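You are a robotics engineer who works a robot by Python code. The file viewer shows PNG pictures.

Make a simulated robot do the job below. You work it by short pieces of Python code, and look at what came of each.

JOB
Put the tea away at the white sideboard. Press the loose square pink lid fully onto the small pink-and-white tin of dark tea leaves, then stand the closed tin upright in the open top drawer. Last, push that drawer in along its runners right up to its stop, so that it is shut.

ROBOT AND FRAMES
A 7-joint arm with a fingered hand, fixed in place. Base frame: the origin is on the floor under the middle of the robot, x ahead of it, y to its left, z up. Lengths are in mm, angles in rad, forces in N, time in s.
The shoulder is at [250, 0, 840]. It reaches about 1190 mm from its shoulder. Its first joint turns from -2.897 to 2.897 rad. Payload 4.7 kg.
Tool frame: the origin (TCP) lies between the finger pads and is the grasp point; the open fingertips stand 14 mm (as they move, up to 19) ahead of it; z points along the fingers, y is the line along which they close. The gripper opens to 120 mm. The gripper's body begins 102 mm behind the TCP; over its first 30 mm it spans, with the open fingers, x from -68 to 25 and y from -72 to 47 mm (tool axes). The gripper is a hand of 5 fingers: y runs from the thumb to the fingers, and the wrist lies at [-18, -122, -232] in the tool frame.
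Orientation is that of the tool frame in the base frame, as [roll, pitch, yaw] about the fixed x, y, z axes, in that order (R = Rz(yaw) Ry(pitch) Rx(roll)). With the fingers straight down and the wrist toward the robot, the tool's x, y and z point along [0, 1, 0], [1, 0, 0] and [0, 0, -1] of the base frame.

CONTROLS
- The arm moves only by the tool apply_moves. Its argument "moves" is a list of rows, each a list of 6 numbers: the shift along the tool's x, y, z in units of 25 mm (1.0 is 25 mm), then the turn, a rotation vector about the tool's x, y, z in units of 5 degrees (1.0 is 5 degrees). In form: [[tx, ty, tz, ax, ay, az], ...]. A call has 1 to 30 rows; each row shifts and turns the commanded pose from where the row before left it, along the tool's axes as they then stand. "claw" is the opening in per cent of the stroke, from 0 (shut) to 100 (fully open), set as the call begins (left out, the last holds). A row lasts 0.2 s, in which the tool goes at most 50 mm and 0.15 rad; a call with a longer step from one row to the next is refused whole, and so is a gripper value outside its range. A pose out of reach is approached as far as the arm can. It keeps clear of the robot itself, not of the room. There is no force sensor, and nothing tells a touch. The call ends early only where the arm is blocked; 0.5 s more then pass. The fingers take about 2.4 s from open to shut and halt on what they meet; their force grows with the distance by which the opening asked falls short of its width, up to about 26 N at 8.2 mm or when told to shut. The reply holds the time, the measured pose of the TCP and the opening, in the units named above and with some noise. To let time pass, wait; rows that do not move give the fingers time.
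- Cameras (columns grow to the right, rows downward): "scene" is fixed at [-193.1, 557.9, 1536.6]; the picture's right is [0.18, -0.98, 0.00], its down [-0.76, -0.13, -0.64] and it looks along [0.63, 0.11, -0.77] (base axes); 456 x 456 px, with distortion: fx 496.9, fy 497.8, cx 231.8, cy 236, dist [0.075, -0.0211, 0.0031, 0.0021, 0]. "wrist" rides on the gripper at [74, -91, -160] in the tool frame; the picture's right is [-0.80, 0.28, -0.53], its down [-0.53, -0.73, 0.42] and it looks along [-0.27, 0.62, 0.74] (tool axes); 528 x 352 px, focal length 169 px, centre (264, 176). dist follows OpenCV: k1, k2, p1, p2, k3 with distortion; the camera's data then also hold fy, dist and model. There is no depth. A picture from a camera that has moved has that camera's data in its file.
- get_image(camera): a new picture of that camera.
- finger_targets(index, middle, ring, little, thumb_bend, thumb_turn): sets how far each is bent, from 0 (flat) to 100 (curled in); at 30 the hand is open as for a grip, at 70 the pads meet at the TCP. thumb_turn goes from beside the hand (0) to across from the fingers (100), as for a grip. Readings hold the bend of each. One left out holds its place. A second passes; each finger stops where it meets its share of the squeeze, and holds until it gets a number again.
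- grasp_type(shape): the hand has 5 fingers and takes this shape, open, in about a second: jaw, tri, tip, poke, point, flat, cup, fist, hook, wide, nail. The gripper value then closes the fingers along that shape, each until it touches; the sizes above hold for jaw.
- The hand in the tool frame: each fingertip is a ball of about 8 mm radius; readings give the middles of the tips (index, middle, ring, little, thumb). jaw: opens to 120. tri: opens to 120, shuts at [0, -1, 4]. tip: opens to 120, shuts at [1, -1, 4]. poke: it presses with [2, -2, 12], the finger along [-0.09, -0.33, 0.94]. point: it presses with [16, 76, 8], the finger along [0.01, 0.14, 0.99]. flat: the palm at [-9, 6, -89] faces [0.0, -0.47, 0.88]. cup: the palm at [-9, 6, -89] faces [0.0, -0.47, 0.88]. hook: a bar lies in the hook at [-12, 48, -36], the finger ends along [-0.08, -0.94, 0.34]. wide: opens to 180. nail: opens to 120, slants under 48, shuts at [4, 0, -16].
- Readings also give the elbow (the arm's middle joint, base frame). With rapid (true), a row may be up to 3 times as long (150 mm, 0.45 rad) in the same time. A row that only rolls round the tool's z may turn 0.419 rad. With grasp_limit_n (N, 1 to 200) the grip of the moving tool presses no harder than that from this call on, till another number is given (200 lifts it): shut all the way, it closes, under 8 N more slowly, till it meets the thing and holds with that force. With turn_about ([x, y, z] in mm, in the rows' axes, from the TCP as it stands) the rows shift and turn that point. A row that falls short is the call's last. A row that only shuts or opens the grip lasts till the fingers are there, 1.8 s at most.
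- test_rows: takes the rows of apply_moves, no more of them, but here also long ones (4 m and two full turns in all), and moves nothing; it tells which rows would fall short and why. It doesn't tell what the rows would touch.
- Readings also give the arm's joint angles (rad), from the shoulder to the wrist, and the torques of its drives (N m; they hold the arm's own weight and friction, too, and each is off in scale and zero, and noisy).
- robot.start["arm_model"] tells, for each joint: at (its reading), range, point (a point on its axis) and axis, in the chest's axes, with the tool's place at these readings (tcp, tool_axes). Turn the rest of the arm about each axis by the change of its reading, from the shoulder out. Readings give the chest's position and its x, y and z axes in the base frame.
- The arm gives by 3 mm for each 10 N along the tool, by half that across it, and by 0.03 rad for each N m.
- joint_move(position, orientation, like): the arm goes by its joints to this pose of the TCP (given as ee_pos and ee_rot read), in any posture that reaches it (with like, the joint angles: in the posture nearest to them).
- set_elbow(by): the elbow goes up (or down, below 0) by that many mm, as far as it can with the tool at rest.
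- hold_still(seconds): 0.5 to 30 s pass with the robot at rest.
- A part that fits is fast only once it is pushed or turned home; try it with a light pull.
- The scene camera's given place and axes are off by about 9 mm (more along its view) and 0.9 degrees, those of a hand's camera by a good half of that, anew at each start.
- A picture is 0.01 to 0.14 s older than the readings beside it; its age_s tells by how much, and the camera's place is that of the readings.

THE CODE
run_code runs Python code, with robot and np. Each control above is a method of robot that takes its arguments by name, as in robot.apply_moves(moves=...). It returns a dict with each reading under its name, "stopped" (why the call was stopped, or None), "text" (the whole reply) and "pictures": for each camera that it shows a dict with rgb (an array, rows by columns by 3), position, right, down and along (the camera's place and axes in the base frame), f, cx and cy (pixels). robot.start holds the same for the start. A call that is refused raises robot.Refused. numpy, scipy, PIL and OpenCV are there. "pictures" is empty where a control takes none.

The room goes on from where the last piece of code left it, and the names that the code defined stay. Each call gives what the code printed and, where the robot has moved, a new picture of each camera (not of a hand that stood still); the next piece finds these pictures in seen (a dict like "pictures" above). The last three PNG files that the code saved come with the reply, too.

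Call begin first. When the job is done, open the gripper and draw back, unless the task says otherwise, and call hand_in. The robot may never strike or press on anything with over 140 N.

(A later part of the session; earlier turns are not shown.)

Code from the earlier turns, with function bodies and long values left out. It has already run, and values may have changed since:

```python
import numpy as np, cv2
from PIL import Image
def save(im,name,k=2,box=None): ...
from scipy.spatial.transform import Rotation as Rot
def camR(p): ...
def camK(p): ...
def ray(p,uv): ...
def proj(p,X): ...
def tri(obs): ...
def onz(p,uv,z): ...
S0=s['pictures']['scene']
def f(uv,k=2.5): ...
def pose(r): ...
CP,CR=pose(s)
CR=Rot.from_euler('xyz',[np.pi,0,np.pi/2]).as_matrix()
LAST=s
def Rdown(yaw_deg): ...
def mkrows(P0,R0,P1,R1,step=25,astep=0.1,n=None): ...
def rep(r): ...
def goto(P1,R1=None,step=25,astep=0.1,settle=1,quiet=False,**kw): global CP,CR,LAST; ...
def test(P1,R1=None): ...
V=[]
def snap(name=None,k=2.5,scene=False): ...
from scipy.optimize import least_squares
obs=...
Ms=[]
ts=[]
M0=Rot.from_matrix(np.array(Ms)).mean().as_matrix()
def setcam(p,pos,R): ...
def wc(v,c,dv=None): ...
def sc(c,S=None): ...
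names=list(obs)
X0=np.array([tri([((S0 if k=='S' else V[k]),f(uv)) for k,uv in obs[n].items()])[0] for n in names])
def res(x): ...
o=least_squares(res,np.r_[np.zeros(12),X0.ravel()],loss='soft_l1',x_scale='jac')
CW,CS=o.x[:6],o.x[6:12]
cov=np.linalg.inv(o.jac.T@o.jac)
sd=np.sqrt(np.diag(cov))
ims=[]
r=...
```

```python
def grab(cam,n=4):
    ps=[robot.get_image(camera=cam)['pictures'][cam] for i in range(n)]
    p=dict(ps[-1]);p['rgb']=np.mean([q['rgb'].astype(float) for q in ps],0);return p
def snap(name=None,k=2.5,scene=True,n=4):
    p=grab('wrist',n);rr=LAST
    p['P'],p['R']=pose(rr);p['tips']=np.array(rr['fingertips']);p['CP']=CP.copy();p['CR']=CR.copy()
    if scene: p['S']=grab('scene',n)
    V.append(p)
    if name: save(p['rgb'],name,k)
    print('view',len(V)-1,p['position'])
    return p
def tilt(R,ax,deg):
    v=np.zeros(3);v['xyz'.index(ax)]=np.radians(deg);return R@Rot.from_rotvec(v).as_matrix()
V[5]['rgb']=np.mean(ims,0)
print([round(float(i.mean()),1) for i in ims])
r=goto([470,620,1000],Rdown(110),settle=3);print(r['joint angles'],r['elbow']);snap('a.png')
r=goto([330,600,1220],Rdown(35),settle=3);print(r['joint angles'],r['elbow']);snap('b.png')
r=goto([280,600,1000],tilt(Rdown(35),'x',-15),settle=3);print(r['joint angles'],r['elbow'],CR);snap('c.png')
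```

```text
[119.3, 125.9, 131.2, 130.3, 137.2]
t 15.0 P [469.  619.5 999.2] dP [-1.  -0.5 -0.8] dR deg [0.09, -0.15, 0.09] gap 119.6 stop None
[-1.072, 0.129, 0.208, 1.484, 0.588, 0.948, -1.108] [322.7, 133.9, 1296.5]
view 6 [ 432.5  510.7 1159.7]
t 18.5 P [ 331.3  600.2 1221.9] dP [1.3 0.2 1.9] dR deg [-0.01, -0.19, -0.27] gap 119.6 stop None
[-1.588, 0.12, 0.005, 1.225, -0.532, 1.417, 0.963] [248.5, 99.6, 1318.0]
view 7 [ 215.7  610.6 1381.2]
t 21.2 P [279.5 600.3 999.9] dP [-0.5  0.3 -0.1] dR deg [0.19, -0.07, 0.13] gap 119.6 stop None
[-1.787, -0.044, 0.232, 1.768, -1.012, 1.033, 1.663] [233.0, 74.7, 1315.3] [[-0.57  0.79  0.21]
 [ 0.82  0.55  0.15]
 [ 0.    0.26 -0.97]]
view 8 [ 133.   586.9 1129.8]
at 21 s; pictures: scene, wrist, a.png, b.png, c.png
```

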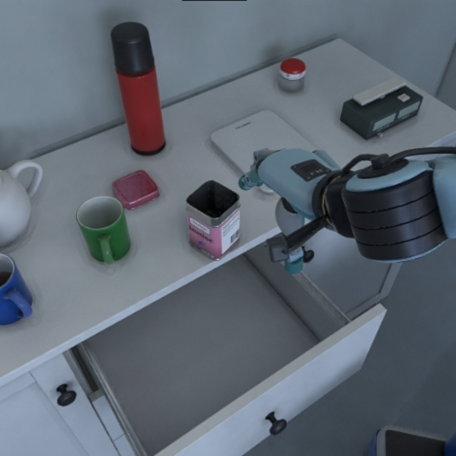

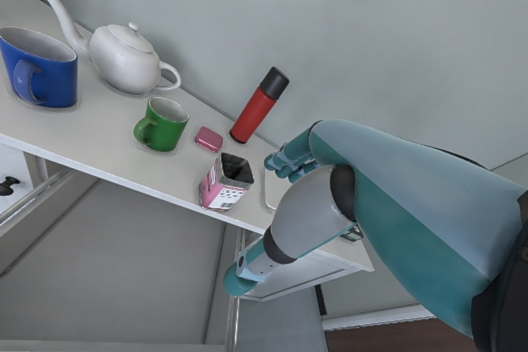

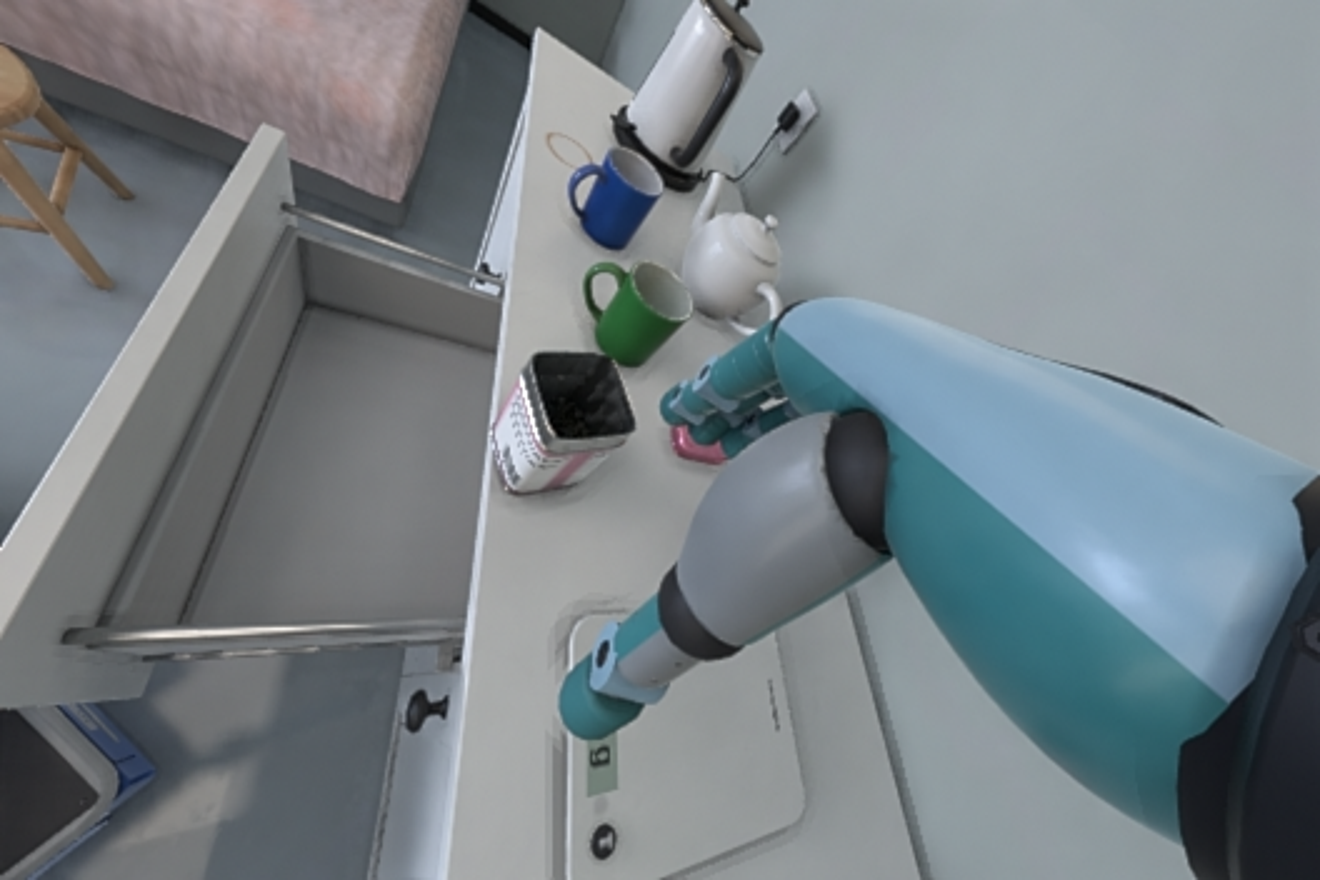

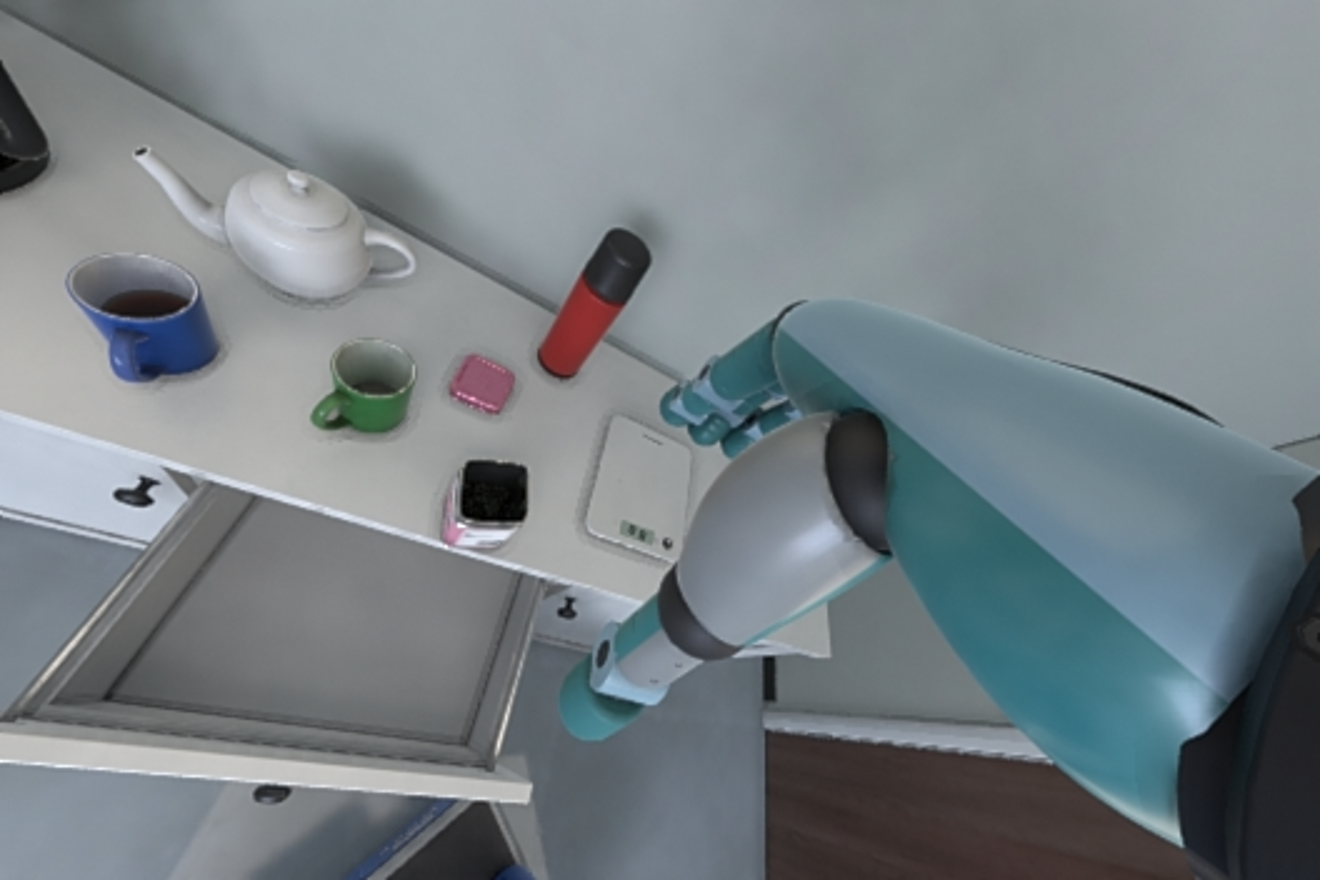

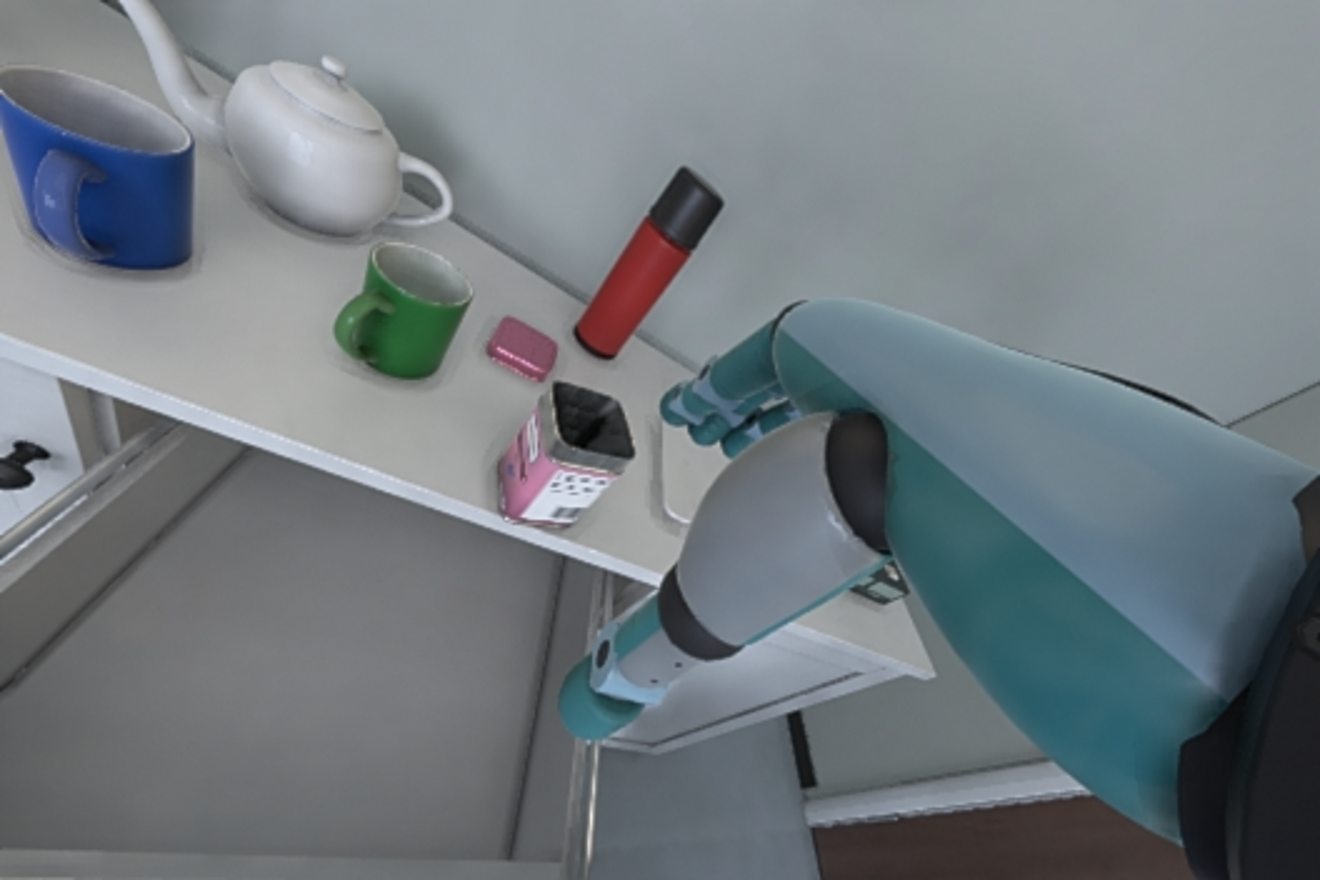

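```python
add={'btn':{6:(603,842),7:(667,544)},'tknob':{6:(771,222),7:(297,180),8:(334,66)},'lid':{7:(484,382),8:(524,343)},
'dFR':{7:(467,744)},'dFL':{6:(307,304),7:(107,698)},'speck':{7:(617,483)},'knobR':{6:(414,711),7:(567,614)},'knobL':{7:(132,497),8:(10,473)},
'thermos':{7:(629,248),8:(703,186)},'mug':{6:(662,291),7:(374,364),8:(422,273)}}
for n in add: obs[n].update(add[n])
obs['spout']={2:(307,85),7:(142,152),5:(483,36)}
obs['tcornerF']={7:(830,655),8:(934,676),1:(897,602)}
obs['logo']={'S':(607,314),0:(493,296),4:(579,331),6:(773,705),7:(652,440)}
names=list(obs)
X0=np.array([tri([((S0 if k=='S' else V[k]),f(uv)) for k,uv in obs[n].items()])[0] for n in names])
def res(x):
    cw,cs=x[:6],x[6:12];X=x[12:].reshape(-1,3);out=[]
    cams={i:wc(v,cw) for i,v in enumerate(V[:9])};cams['S']=sc(cs)
    for n,Xi in zip(names,X):
        for k,uv in obs[n].items(): out+=list((proj(cams[k],Xi)[0]-f(uv))/0.6)
    out+=list(cw[:3]/4)+list(cw[3:]/0.008)+list(cs[:3]/8)+list(cs[3:]/0.014)
    return np.array(out)
o=least_squares(res,np.r_[np.zeros(12),X0.ravel()],loss='soft_l1',x_scale='jac')
CW,CS=o.x[:6],o.x[6:12]
print(CW[:3],np.degrees(CW[3:]).round(2).tolist(),CS[:3],np.degrees(CS[3:]).round(2).tolist(),np.sqrt(np.mean(o.fun**2)))
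cov=np.linalg.inv(o.jac.T@o.jac);sd=np.sqrt(np.diag(cov));print(sd[:3],np.degrees(sd[3:6]))
for i,n in enumerate(names):print(n,o.x[12+3*i:15+3*i],sd[12+3*i:15+3*i])
j=0
for n in names:
    print(n,{k:(o.fun[j+2*i:j+2*i+2]*.6).round(1).tolist() for i,k in enumerate(obs[n])});j+=2*len(obs[n])
```

```text
[7.4  1.84 1.69] [-0.17, 0.04, -0.29] [-4.28 -7.82 10.96] [-0.35, -0.68, -0.53] 1.1146087661854225
[2.2  1.98 2.76] [0.14 0.12 0.15]
btn [625.94 548.66 824.7 ] [1.76 1.   4.27]
jar [910.51 628.55 857.12] [13.41  1.93  8.59]
tknob [ 339.11 1109.94  950.97] [1.85 3.2  3.71]
lid [482.17 894.54 818.82] [1.65 1.63 3.96]
dFR [303.75 447.25 582.54] [1.32 2.06 6.89]
dFL [ 23.85 728.05 586.86] [2.34 1.51 6.44]
tcorner [1146.12  525.    808.05] [21.24  3.43 11.1 ]
speck [606.   673.17 822.65] [2.86 1.2  4.76]
knobR [494.21 529.38 661.98] [1.39 0.98 4.67]
knobL [103.48 922.41 656.96] [1.43 2.05 4.56]
thermos [ 628.45  910.64 1065.66] [3.42 1.97 3.81]
mug [338.06 897.65 899.14] [1.22 1.46 3.55]
spout [ 230.12 1158.02  922.62] [1.75 4.27 4.41]
tcornerF [848.36 199.58 795.32] [9.9  6.84 7.39]
logo [711.31 713.65 821.98] [3.25 1.72 4.94]
btn {'S': [-0.2, -0.3], 0: [-0.2, 0.1], 2: [-0.4, 0.0], 4: [0.1, -0.1], 5: [-0.0, 0.7], 6: [-0.0, -0.0], 7: [-0.1, -0.5]}
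jar {'S': [-0.0, 0.9], 0: [-0.2, -0.3], 4: [0.3, -0.7], 5: [0.1, 0.2]}
tknob {1: [0.2, 1.1], 2: [-0.7, -0.6], 5: [0.2, 0.5], 6: [-0.0, -0.3], 7: [-0.1, -0.6], 8: [0.3, -0.3]}
lid {'S': [-0.2, 0.6], 0: [-1.0, 1.1], 1: [-0.4, -0.0], 2: [0.0, -0.9], 3: [1.1, 0.0], 4: [1.3, -0.1], 5: [0.5, -0.3], 7: [-0.4, -0.5], 8: [0.4, -0.0]}
dFR {0: [-0.6, 0.2], 1: [-1.0, -0.1], 3: [0.4, 0.4], 4: [0.3, -0.8], 5: [0.3, 0.6], 7: [-1.0, -0.5]}
dFL {1: [1.3, 0.2], 2: [-1.2, -0.4], 5: [0.3, 0.6], 6: [-0.0, -0.8], 7: [-0.2, -0.3]}
tcorner {'S': [-0.2, 0.1], 0: [-1.0, 0.1], 4: [-0.4, -0.2], 5: [0.4, 1.0]}
speck {'S': [0.5, -0.1], 0: [-0.2, 0.1], 3: [-0.1, 0.0], 4: [-0.4, 0.3], 7: [0.8, -1.3]}
knobR {'S': [0.1, -0.1], 0: [0.1, -0.2], 1: [0.2, 0.4], 2: [-0.7, 0.0], 5: [-0.1, 0.6], 6: [0.6, -0.1], 7: [-0.4, -0.5]}
knobL {'S': [0.1, -0.4], 1: [0.4, 0.4], 2: [-0.4, -0.2], 5: [1.8, 2.1], 7: [0.1, 0.1], 8: [-5.5, -0.4]}
thermos {'S': [-0.1, -0.3], 1: [-0.7, -0.2], 3: [0.6, 0.2], 5: [-0.8, 0.8], 7: [0.2, -0.4], 8: [-0.1, -0.6]}
mug {'S': [-0.2, 0.3], 1: [0.7, 0.7], 2: [-0.1, -0.5], 5: [0.6, 0.0], 6: [0.0, -0.2], 7: [-0.3, 1.1], 8: [0.1, -0.3]}
spout {2: [-0.1, -0.4], 7: [0.0, 0.5], 5: [0.2, 0.1]}
tcornerF {7: [0.1, 1.0], 8: [-0.3, -0.4], 1: [0.1, -0.0]}
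logo {'S': [0.4, -0.1], 0: [-0.1, 0.3], 4: [-0.3, -0.2], 6: [-0.1, -0.1], 7: [0.1, -0.4]}
at 21 s; pictures: none, as the robot has not moved
```

```python
del obs['knobL'][8]; del obs['knobL'][5]
Ms=[v['R'].T@camR(v) for v in V];ts=[v['R'].T@(v['position']-v['P']) for v in V]
M0=Rot.from_matrix(np.array(Ms)).mean().as_matrix();t0=np.mean(ts,0)
print(np.array(ts));print(np.degrees([Rot.from_matrix(m@M0.T).as_rotvec() for m in Ms]))
print(np.array([v['CR'].T@(v['position']-v['CP']) for v in V]))
def fitBA(VV):
    def res(x):
        cw,cs=x[:6],x[6:12];X=x[12:].reshape(-1,3);out=[]
        cams={i:wc(v,cw) for i,v in enumerate(VV)};cams['S']=sc(cs)
        for n,Xi in zip(names,X):
            for k,uv in obs[n].items(): out+=list((proj(cams[k],Xi)[0]-f(uv))/0.6)
        out+=list(cw[:3]/4)+list(cw[3:]/0.008)+list(cs[:3]/8)+list(cs[3:]/0.014)
        return np.array(out)
    o=least_squares(res,np.r_[np.zeros(12),X0.ravel()],loss='soft_l1',x_scale='jac')
    print(o.cost,o.x[:3],np.degrees(o.x[3:6]),o.x[6:9],np.degrees(o.x[9:12]),'lid',o.x[12+9:12+12]);return o
o1=fitBA(V)
o2=fitBA([setcam(v,v['P']+v['R']@t0,v['R']@M0) for v in V])
o3=fitBA([setcam(v,v['CP']+v['CR']@t0,v['CR']@M0) for v in V])
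```

```text
[[  74.86  -89.48 -160.62]
 [  74.67  -89.48 -160.8 ]
 [  74.2   -88.64 -158.4 ]
 [  75.11  -90.13 -160.37]
 [  76.3   -88.88 -158.68]
 [  73.76  -88.33 -159.85]
 [  71.17  -89.55 -160.77]
 [  74.09  -88.66 -159.68]
 [  73.61  -89.15 -158.59]]
[[-0.1   0.06  0.04]
 [-0.03  0.05 -0.15]
 [-0.04 -0.12 -0.01]
 [ 0.03  0.13 -0.04]
 [ 0.02  0.05  0.08]
 [-0.01 -0.03 -0.03]
 [ 0.01  0.02  0.01]
 [ 0.08 -0.05  0.01]
 [ 0.03 -0.1   0.1 ]]
[[  75.    -89.4  -160.6 ]
 [  74.46  -89.41 -160.6 ]
 [  72.21  -88.66 -159.1 ]
 [  75.31  -88.67 -161.  ]
 [  74.9   -88.9  -160.6 ]
 [  73.47  -89.77 -159.6 ]
 [  72.62  -89.88 -159.7 ]
 [  74.24  -87.55 -161.2 ]
 [  73.58  -89.98 -158.49]]
41.46512371720841 [5.23 3.48 3.73] [-0.1   0.06 -0.36] [-1.24 -6.23  9.69] [-0.42 -0.85 -0.61] lid [481.73 895.09 815.43]
39.152470421142404 [5.72 5.02 2.6 ] [-0.17  0.07 -0.28] [-2.19 -5.6   9.05] [-0.45 -0.68 -0.52] lid [480.48 892.29 816.13]
49.4526237764817 [2.21 3.98 0.53] [-0.17  0.49 -0.51] [-7.06 -2.01  7.06] [-0.28 -0.41 -0.63] lid [480.05 892.42 815.27]
at 21 s; pictures: none, as the robot has not moved
```

```python
A=np.vstack([np.hstack([v['R'],np.eye(3)]) for v in V]);b=np.concatenate([v['position']-v['P'] for v in V])
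x,*_=np.linalg.lstsq(A,b,rcond=None);print(x);print((A@x-b).reshape(-1,3))
for v in V: print(v['position']-v['P']-v['R']@np.array([74,-91,-160.]), v['position']-v['CP']-(camR(v)@M0.T)@np.array([74,-91,-160.]),v['P']-v['CP'])
```

```text
[  73.43  -90.85 -160.65    1.17    1.96   -0.84]
[[-0.2   0.53 -0.81]
 [ 0.45  0.26 -0.98]
 [ 0.34 -0.23  1.41]
 [ 0.6   0.22 -0.56]
 [-0.78 -0.92  1.13]
 [ 0.85 -0.56 -0.05]
 [-0.51 -0.04 -0.97]
 [-0.25  0.17  0.13]
 [-0.51  0.56  0.71]]
[1.52 0.86 0.62] [1.73 0.97 0.69] [0. 0. 0.]
[1.09 1.25 0.79] [1.38 1.2  0.67] [ 0.2 -0.5 -0.1]
[ 1.36  1.94 -1.6 ] [ 2.89  0.72 -0.88] [ 1.2 -1.1  0.5]
[0.77 1.18 0.37] [2.49 2.3  0.86] [1.8 0.7 0.7]
[ 2.11  2.31 -1.32] [ 1.74  2.02 -0.12] [-0.2 -0.3  1.3]
[ 0.91  2.52 -0.14] [1.15 1.79 0.11] [ 0.2 -0.8  0.2]
[2.16 2.33 0.78] [ 1.14  1.8  -0.06] [-1.  -0.5 -0.8]
[ 1.87  1.41 -0.32] [3.08 1.35 1.53] [1.3 0.2 1.9]
[ 1.99  0.92 -0.88] [ 1.55  0.74 -0.96] [-0.5  0.3 -0.1]
at 21 s; pictures: none, as the robot has not moved
```

```python
CW,CS=o1.x[:6].copy(),o1.x[6:12].copy()
Savg=dict(S0);Savg['rgb']=np.mean([V[i]['S']['rgb'] for i in (6,8)]+[S0['rgb']],0)
def crop(p,X,rad,size=330,pts=None,gain=1.0):
    c=proj(p,X)[0];d=(np.array(X)-p['position'])@camR(p)[:,2]
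    h=max(12,rad*p['f']/d);k=size/(2*h)
    M=np.array([[k,0,size/2-k*c[0]],[0,k,size/2-k*c[1]]])
    im=cv2.warpAffine(np.clip(np.asarray(p['rgb'],np.float32)*gain,0,255),M,(size,size),flags=cv2.INTER_CUBIC).clip(0,255).astype(np.uint8).copy()
    for poly,col in (pts or []):
        uv=proj(p,poly)@M[:,:2].T+M[:,2]
        if len(uv)==1: cv2.circle(im,tuple(np.round(uv[0]).astype(int)),3,col,-1)
        else: cv2.polylines(im,[np.round(uv*16).astype(np.int32)],True,col,1,cv2.LINE_AA,4)
    return im
def sheet(ims,name,nc=4):
    ims=list(ims)
    while len(ims)%nc: ims.append(np.zeros_like(ims[0]))
    Image.fromarray(np.vstack([np.hstack(ims[i:i+nc]) for i in range(0,len(ims),nc)])).save(name)
cams=[wc(v,CW) for v in V]+[sc(CS,Savg)]
sheet([crop(c,[482,895,812],62) for c in cams],'a.png')
sheet([crop(c,[385,712,870],80) for c in cams],'b.png')
```

```text
at 21 s; pictures: a.png, b.png
```

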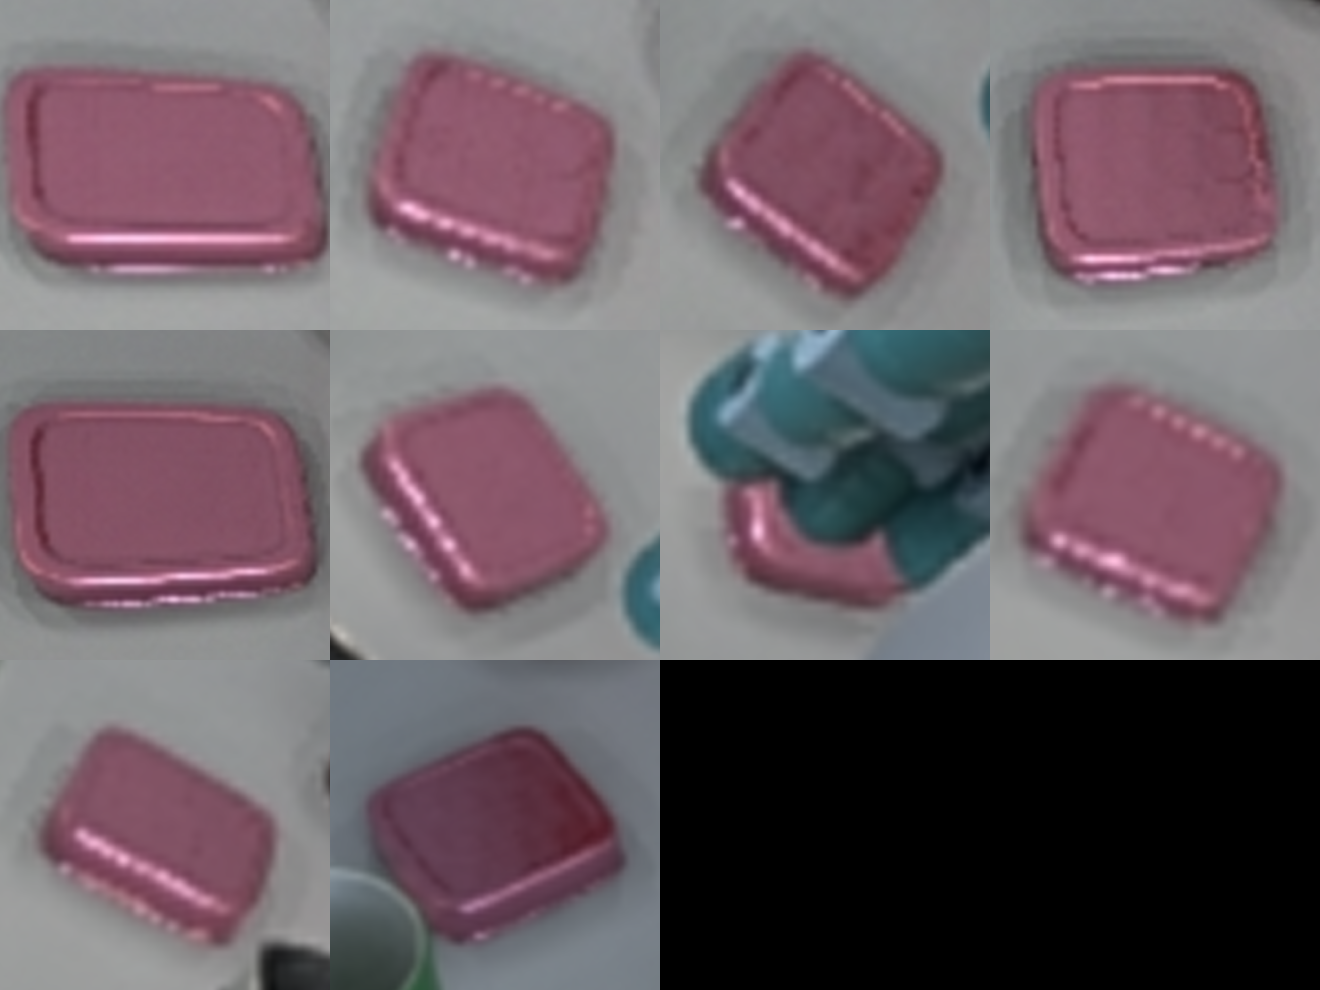

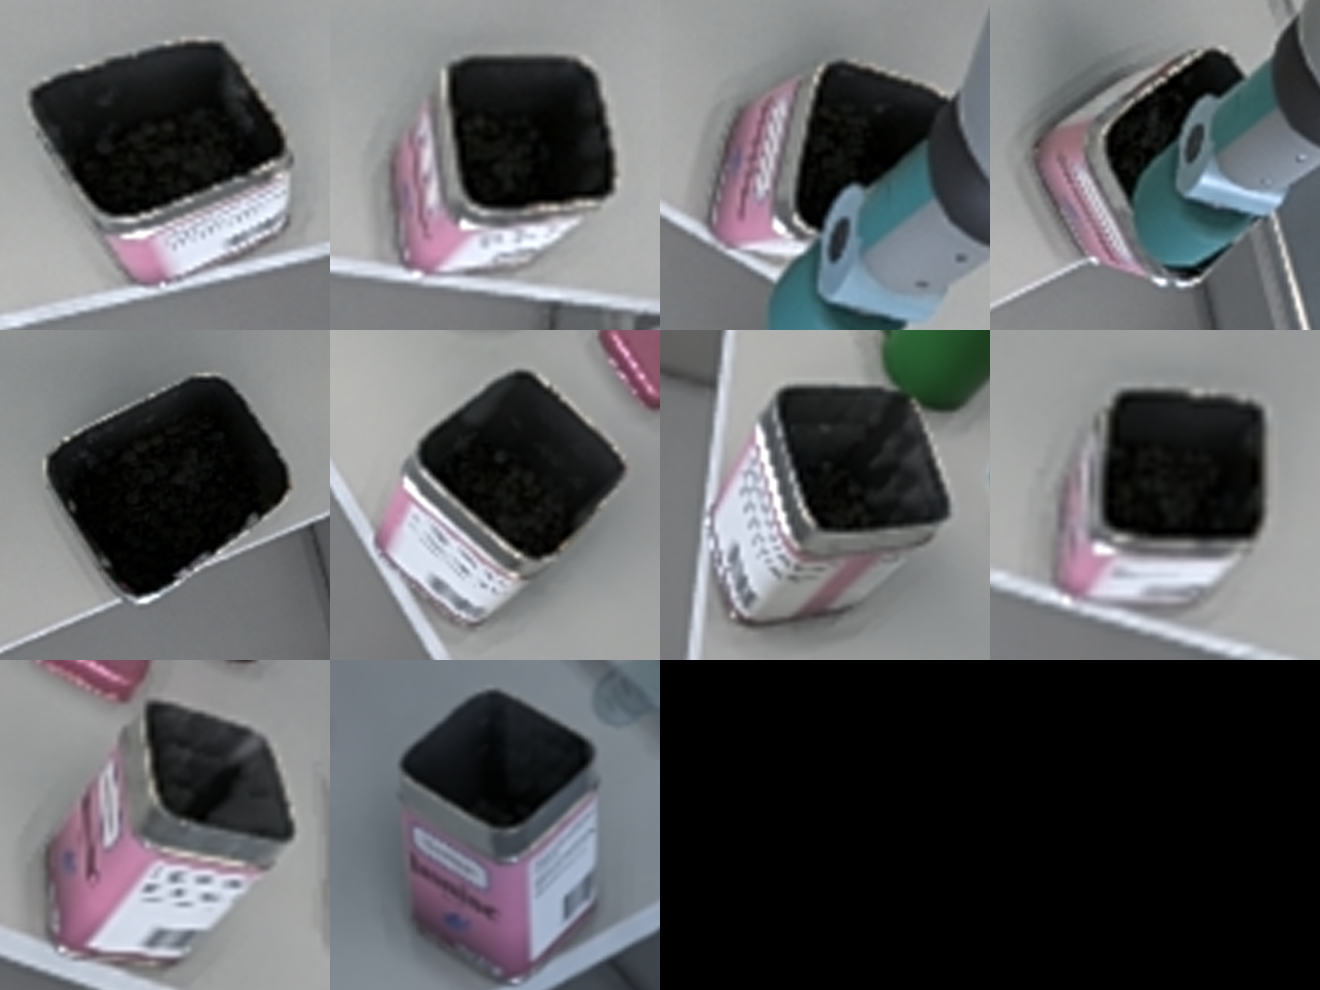

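```python
from scipy.spatial import ConvexHull
def rsq(a,r,n=6,b=None):
    if b is None:b=a
    pts=[]
    for k,(sx,sy) in enumerate([(1,1),(-1,1),(-1,-1),(1,-1)]):
        for t in np.linspace(0,np.pi/2,n):
            th=t+k*np.pi/2;pts.append([sx*(a-r)+r*np.cos(th),sy*(b-r)+r*np.sin(th),0])
    return np.array(pts)
def Rz(d): return Rot.from_euler('z',d,degrees=True).as_matrix()
def place(pts,c,yaw): return pts@Rz(yaw).T+np.array(c)
def sdist(poly,q):
    h=ConvexHull(poly);return (q@h.equations[:,:2].T+h.equations[:,2]).max(1)
def contour(field,thr,seed,U=6,half=60):
    x0,y0=int(max(0,seed[0]-half)),int(max(0,seed[1]-half))
    sub=field[y0:int(seed[1]+half),x0:int(seed[0]+half)].astype(np.float32)
    up=cv2.resize(sub,None,fx=U,fy=U,interpolation=cv2.INTER_CUBIC)
    m=(up>thr).astype(np.uint8)
    cs,_=cv2.findContours(m,cv2.RETR_EXTERNAL,cv2.CHAIN_APPROX_NONE)
    sp=((seed[0]-x0+.5)*U-.5,(seed[1]-y0+.5)*U-.5)
    c=max(cs,key=lambda c:cv2.pointPolygonTest(c,sp,True))[:,0].astype(float)
    c=(c+.5)/U-.5+[x0,y0];return c[::max(1,len(c)//60)]
def pinkf(im): im=np.asarray(im,float);return (im[...,0]-im[...,1])/(im.sum(-1)/3+20)
def grayf(im): return np.asarray(im,float).mean(-1)
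allv=V[:9]+[Savg]
LC={};TC={}
for i,c in enumerate(cams):
    if i!=6:
        sd_=proj(c,[482,895,815])[0];fl=pinkf(c['rgb']);inside=np.median(fl[int(sd_[1])-3:int(sd_[1])+4,int(sd_[0])-3:int(sd_[0])+4]);bg=np.median(fl[int(sd_[1])-40:int(sd_[1])+40,int(sd_[0])-40:int(sd_[0])+40])
        LC[i]=contour(fl,(inside+bg)/2,sd_)
    if i not in (2,3):
        sd_=proj(c,[385,712,910])[0];g=grayf(c['rgb'])
        TC[i]=contour(-g,-(55 if i==9 else 85),sd_)
def lidpts(q):
    cx,cy,zt,yaw,a,r,h=q
    return np.vstack([place(rsq(a,r),[cx,cy,zt-h],yaw),place(rsq(a,r),[cx,cy,zt-2],yaw),place(rsq(a-1.5,r-1.5),[cx,cy,zt],yaw)])
def rimpts(q):
    cx,cy,zt,yaw,a,r=q;return place(rsq(a,r),[cx,cy,zt],yaw)
nL=len(names)*3
def unpack(x): return x[:6],x[6:12],x[12:19],x[19:25],x[25:25+54].reshape(9,6),x[79:].reshape(-1,3)
def res(x):
    cw,cs,ql,qt,dv,X=unpack(x);out=[]
    cm={i:wc(v,cw,dv[i]) for i,v in enumerate(V[:9])};cm['S']=cm[9]=sc(cs)
    for n,Xi in zip(names,X):
        if n=='lid': out+=list((Xi-X0[3])*.01);continue
        for k,uv in obs[n].items(): out+=list((proj(cm[k],Xi)[0]-f(uv))/0.45)
    L=lidpts(ql);T=rimpts(qt)
    for i in LC: out+=list(sdist(proj(cm[i],L),LC[i])/0.8)
    for i in TC: out+=list(sdist(proj(cm[i],T),TC[i])/0.8)
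    out+=list(cw[:3]/4)+list(cw[3:]/0.008)+list(cs[:3]/8)+list(cs[3:]/0.014)+list((dv[:,:3]/0.6).ravel())+list((dv[:,3:]/0.002).ravel())
    return np.array(out)
x0=np.r_[CW,CS,[482,895,816,-40,36,10,15],[385,712,912,-25,34,10],np.zeros(54),o1.x[12:]]
o=least_squares(res,x0,loss='soft_l1',x_scale='jac',max_nfev=40)
cw,cs,ql,qt,dv,X=unpack(o.x)
print(cw[:3],np.degrees(cw[3:]),cs[:3],np.degrees(cs[3:]));print('lid',ql,'tin',qt);print(np.c_[dv[:,:3],np.degrees(dv[:,3:])])
sd=np.sqrt(np.diag(np.linalg.inv(o.jac.T@o.jac)));print(sd[:25])
cams=[wc(v,cw,dv[i]) for i,v in enumerate(V[:9])]+[sc(cs,Savg)]
L=lidpts(ql)
sheet([crop(c,[482,895,812],62,pts=[(L[:24],(0,255,0)),(L[48:],(255,255,0))]) for c in cams],'a.png')
T=rimpts(qt);Tb=T.copy();Tb[:,2]=ql[2]-ql[6]
sheet([crop(c,[385,712,870],80,pts=[(T,(0,255,0)),(Tb,(255,255,0))]) for c in cams],'b.png')
```

```text
[3.03 5.67 5.  ] [-0.04  0.15 -0.52] [-6.81 -5.54 14.74] [-0.4  -0.45 -0.74]
lid [481.29 892.19 817.6  -44.96  37.94  15.82  17.99] tin [388.2  709.4  913.2  -27.52  34.95  12.88]
[[ 0.3   0.18  0.22  0.02 -0.02  0.  ]
 [-0.06 -0.06 -0.61 -0.09 -0.03 -0.01]
 [-0.42  0.19 -0.05  0.06  0.12 -0.05]
 [ 0.07 -0.35  0.01 -0.06  0.01 -0.06]
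 [-0.27 -0.57  0.2   0.05 -0.12  0.09]
 [-0.09  0.22  0.22 -0.16 -0.02 -0.17]
 [ 0.51 -0.14 -3.84 -0.06 -0.11  0.08]
 [-0.09 -0.02  0.37  0.06  0.02  0.01]
 [ 0.06  0.4   0.16  0.03 -0.12  0.07]]
[2.12 1.8  3.06 0.   0.   0.   2.82 3.15 4.51 0.   0.   0.   1.24 1.19
 3.88 0.44 0.21 0.65 0.57 0.74 0.7  3.63 0.39 0.15 0.51]
at 21 s; pictures: a.png, b.png
```

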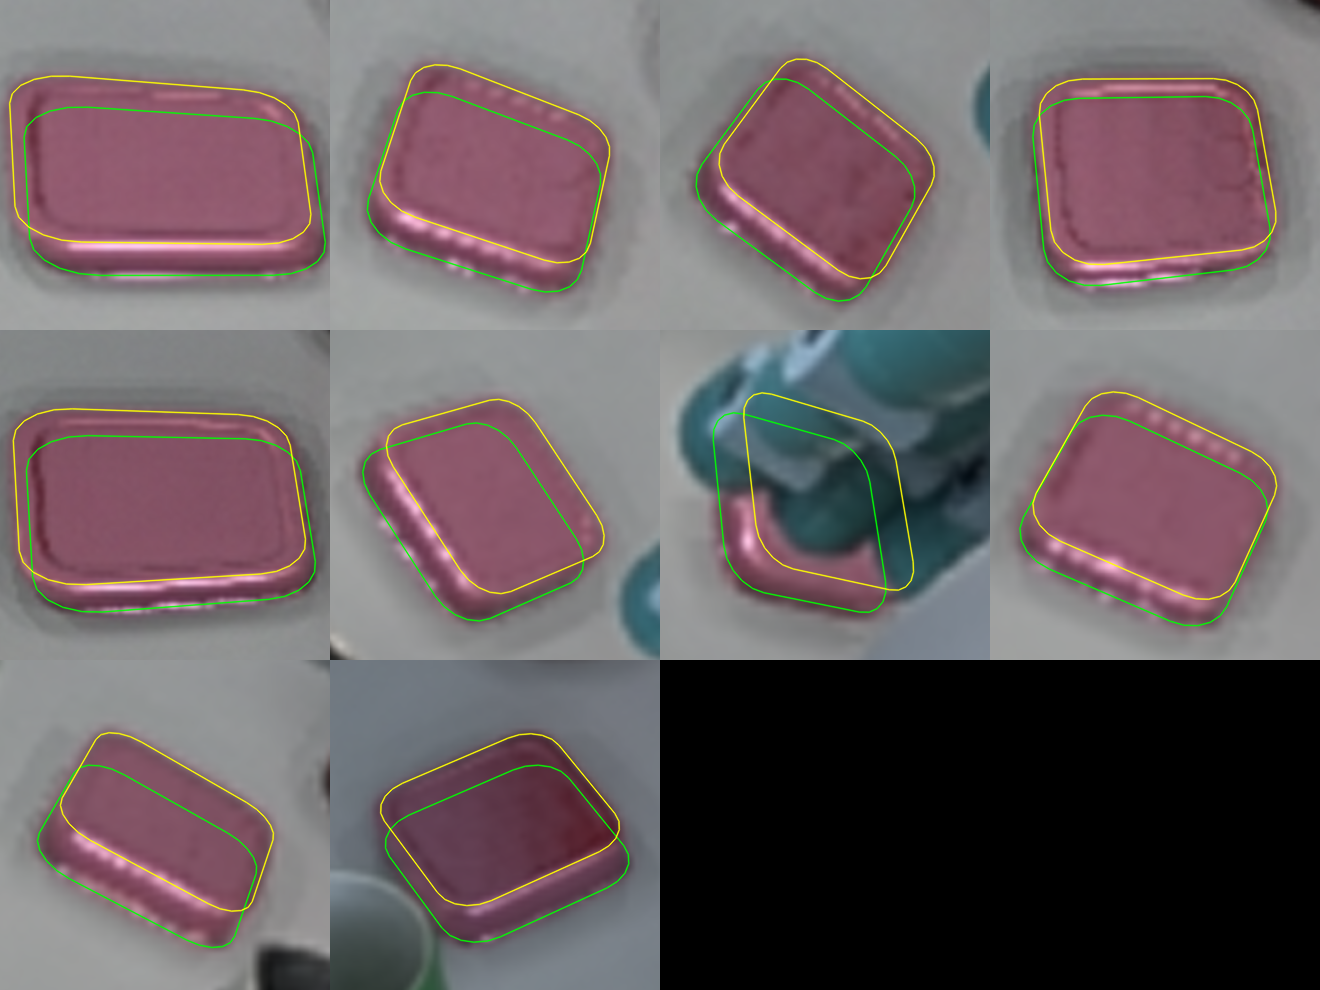

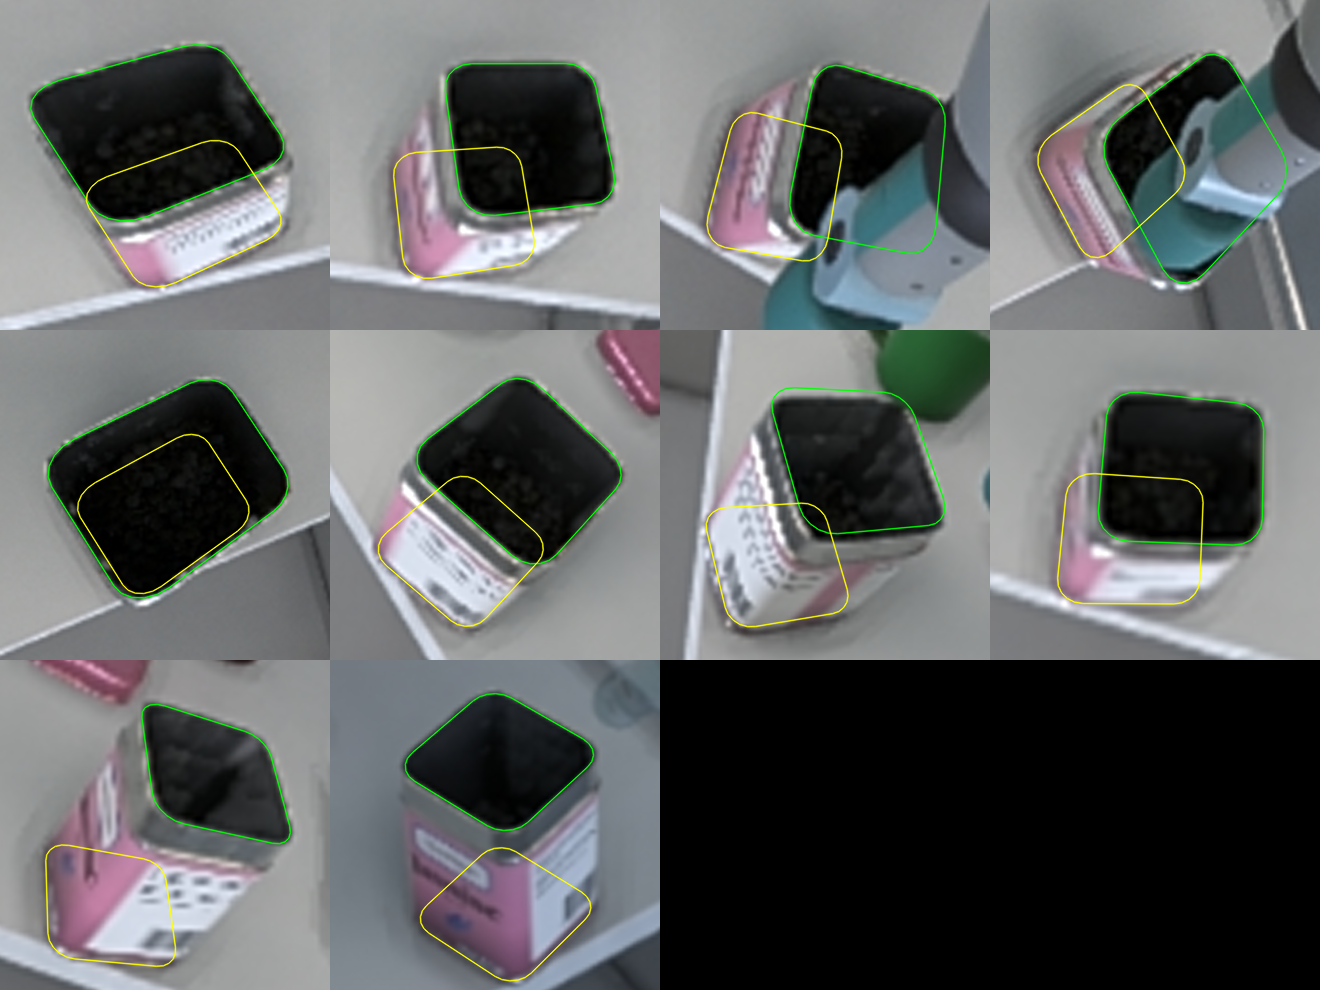

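```python
CW0=cw.copy()
c=cams[6];g=np.asarray(c['rgb'],float);fl=-grayf(g)-3*np.clip(g[...,1]-g[...,0]-8,0,None)
cc=contour(fl,-85,proj(c,[385,712,910])[0]);keep=np.abs(sdist(proj(wc(V[6],CW),rimpts(qt)),cc))<2.0;TC[6]=cc[keep];print(keep.mean())
xx=o.x.copy();xx[25:79]=0
o=least_squares(res,xx,loss='soft_l1',x_scale='jac',max_nfev=40)
cw,cs,ql,qt,dv,X=unpack(o.x)
print(cw[:3],np.degrees(cw[3:]),cs[:3],np.degrees(cs[3:]));print('lid',ql,'tin',qt);print(np.c_[dv[:,:3],np.degrees(dv[:,3:])])
for n,Xi in zip(names,X):print(n,Xi)
CW,CS=cw.copy(),cs.copy()
r=goto([300,640,1040],Rdown(45));r=goto([420,820,1020],Rdown(45),settle=2)
r=robot.grasp_type(shape='tri');print(r['finger_gap'],r['bend'],r['fingertips'])
for cl in (85,75,65,55):
    r=robot.apply_moves(moves=[[0]*6]*3,claw=cl);print(cl,r['finger_gap'],r['bend'],r['fingertips'])
LAST=r;snap('a.png')
```

```text
0.967741935483871
[3.67 4.76 4.08] [ 0.    0.14 -0.43] [-6.9  -4.56 14.16] [-0.28 -0.51 -0.66]
lid [481.9  893.31 818.73 -45.01  37.97  15.83  18.13] tin [388.77 710.32 913.53 -27.58  34.99  13.01]
[[ 0.2   0.11  0.08  0.02  0.02  0.03]
 [-0.1  -0.04 -0.64 -0.09 -0.01 -0.01]
 [-0.35  0.22  0.07  0.05  0.1  -0.04]
 [ 0.02 -0.22 -0.01 -0.04  0.03 -0.05]
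 [-0.13 -0.31 -0.09  0.06 -0.08  0.12]
 [ 0.45 -0.08  0.07 -0.13 -0.06 -0.14]
 [-0.01 -0.02  0.05  0.03 -0.05  0.05]
 [-0.1  -0.08  0.36  0.03  0.02  0.01]
 [ 0.03  0.45 -0.02  0.06 -0.07  0.02]]
btn [626.73 548.65 820.03]
jar [924.14 629.23 846.47]
tknob [ 337.48 1109.99  946.3 ]
lid [476.31 895.61 823.86]
dFR [304.64 446.18 577.64]
dFL [ 22.6  727.62 577.58]
tcorner [1158.54  524.45  800.43]
speck [604.52 673.76 820.29]
knobR [494.61 529.09 658.28]
knobL [103.04 921.16 653.08]
thermos [ 627.17  911.04 1061.64]
mug [336.82 897.19 895.04]
spout [ 228.   1164.74  913.65]
tcornerF [844.4  204.54 796.38]
logo [711.75 714.63 817.76]
t 22.6 P [ 301.5  639.3 1039.7] dP [ 1.5 -0.7 -0.3] dR deg [0.23, -0.06, 0.16] gap 119.6 stop None
t 25.0 P [ 421.1  817.6 1018.7] dP [ 1.1 -2.4 -1.3] dR deg [0.15, 0.02, 0.16] gap 119.6 stop None
118.6 [31.0, 30.0, 92.0, 92.0, 31.0, 97.0] [[9.5, 67.9, 3.8], [-9.8, 67.8, 4.8], [-29.6, -8.2, -61.3], [-42.3, -10.9, -65.4], [-0.2, -69.0, 1.3]]
85 100.1 [36.0, 36.0, 95.0, 96.0, 37.0, 98.0] [[11.0, 59.0, 4.5], [-9.7, 59.0, 5.1], [-28.7, -9.4, -65.9], [-43.7, -8.9, -72.9], [-0.1, -60.5, 2.7]]
75 88.7 [40.0, 40.0, 95.0, 96.0, 41.0, 99.0] [[9.8, 54.3, 4.4], [-10.7, 54.5, 4.6], [-28.7, -9.4, -65.9], [-43.1, -10.0, -73.1], [-0.1, -53.8, 2.7]]
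65 76.3 [44.0, 44.0, 95.0, 96.0, 45.0, 99.0] [[10.4, 47.1, 5.3], [-11.5, 49.3, 4.4], [-28.9, -7.7, -66.0], [-43.1, -10.0, -73.1], [0.1, -47.0, 4.3]]
55 64.8 [48.0, 48.0, 95.0, 96.0, 49.0, 100.0] [[10.1, 40.8, 5.0], [-10.4, 42.4, 5.2], [-29.9, -9.3, -66.1], [-44.2, -10.2, -73.3], [-0.1, -42.2, 4.6]]
view 9 [ 305.8  807.3 1179.1]
at 31 s; pictures: scene, wrist, a.png
```

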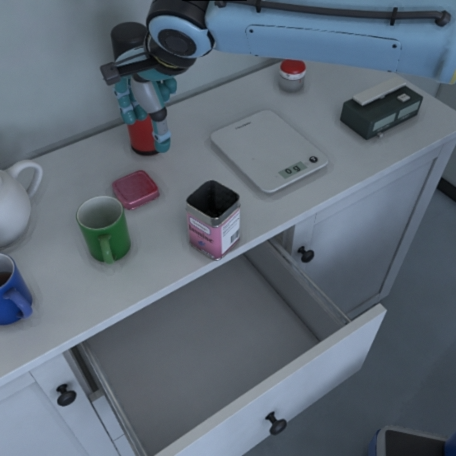

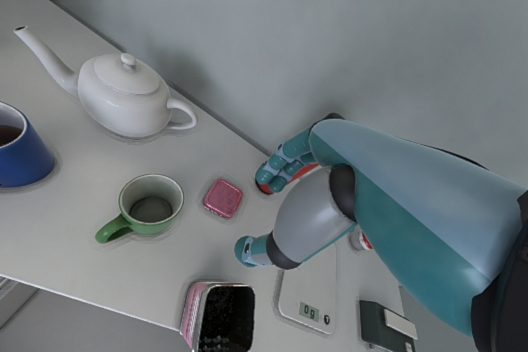

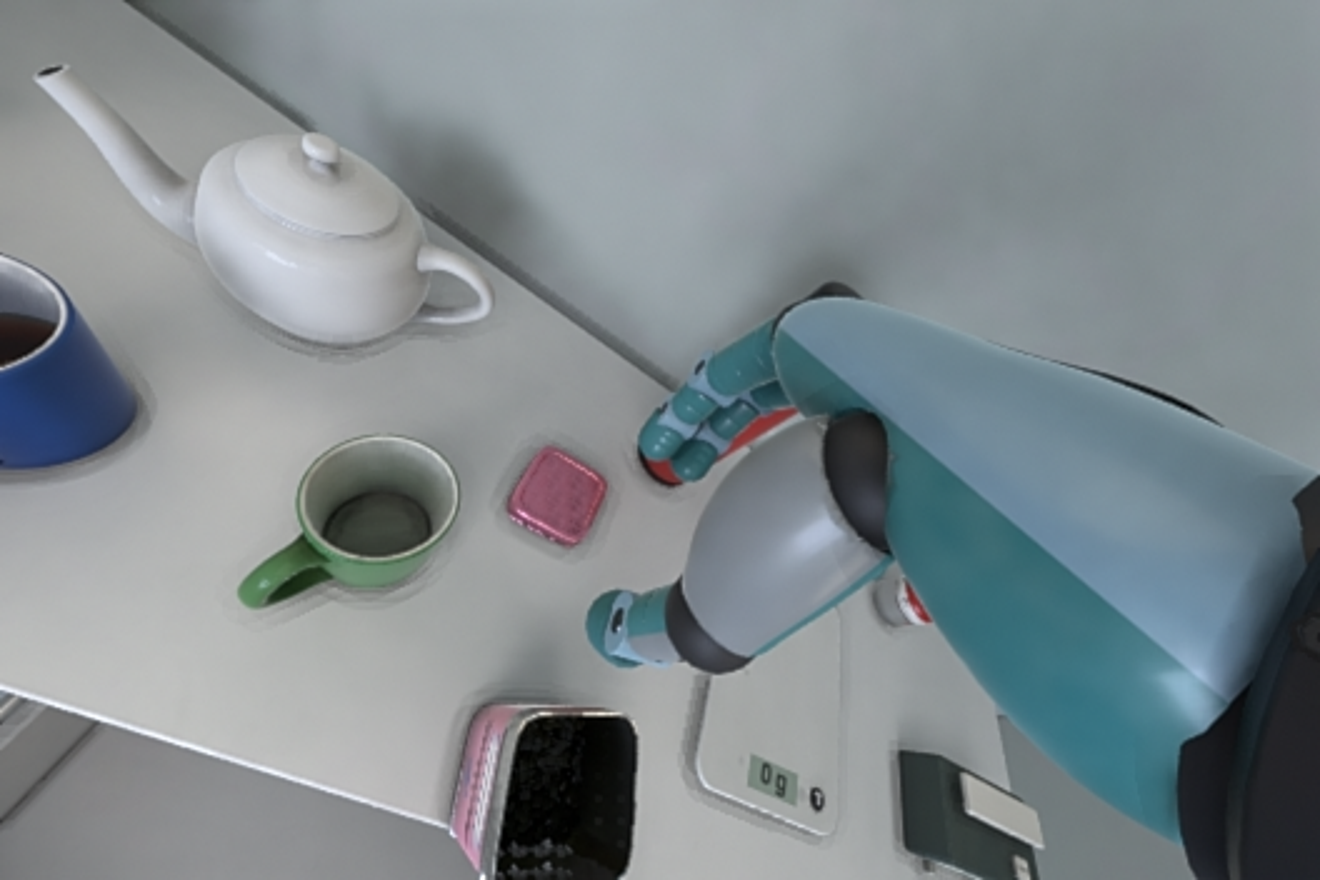

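```python
TN=np.array([73.6,-90.9,-160.4])
def toolcam(p):
    R=camR(p)@M0.T;return np.array(p['position'])-R@TN,R
r=robot.apply_moves(moves=[[0]*6]*3,claw=85);print(r['fingertips'])
r=goto([455,865,940],Rdown(45),settle=2);snap()
r=goto([480.7,891.3,875],Rdown(45),step=15,settle=3);p=snap('a.png');print(toolcam(p)[0],r['joint angles'],r['elbow'])
def tipmarks(p):
    P,R=toolcam(p);return [(np.array([P+R@t]),(255,0,0)) for t in p['tips'][[0,1,4]]]
L=lidpts(ql)
ims=[]
for p in V[-3:]:
    ims.append(crop(wc(p,CW),[482,893,812],110,size=440,pts=[(L[:24],(0,255,0)),(L[48:],(255,255,0))]+tipmarks(p)))
for p in V[-3:]:
    ims.append(crop(sc(CS,p['S']),toolcam(p)[0],110,size=440,pts=[(L[:24],(0,255,0)),(L[48:],(255,255,0))]+tipmarks(p),gain=1.4))
sheet(ims,'b.png',3)
```

```text
[[10.3, 60.4, 4.8], [-9.5, 59.0, 4.6], [-29.9, -9.3, -66.1], [-44.2, -10.2, -73.3], [0.2, -61.0, 4.0]]
t 34.3 P [457.7 865.2 938.8] dP [ 2.7  0.2 -1.2] dR deg [0.23, -0.06, 0.16] gap 102.5 stop None
view 10 [ 341.3  853.9 1097.9]
t 35.9 P [480.3 893.1 875.1] dP [-0.4  1.8  0.1] dR deg [0.23, -0.06, 0.16] gap 102.5 stop None
view 11 [ 365.   880.1 1034.4]
[481.24 893.07 874.  ] [-1.375, 0.75, 0.08, 0.939, -0.456, 0.862, 0.799] [325.4, 367.1, 1147.9]
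at 36 s; pictures: scene, wrist, a.png, b.png
```

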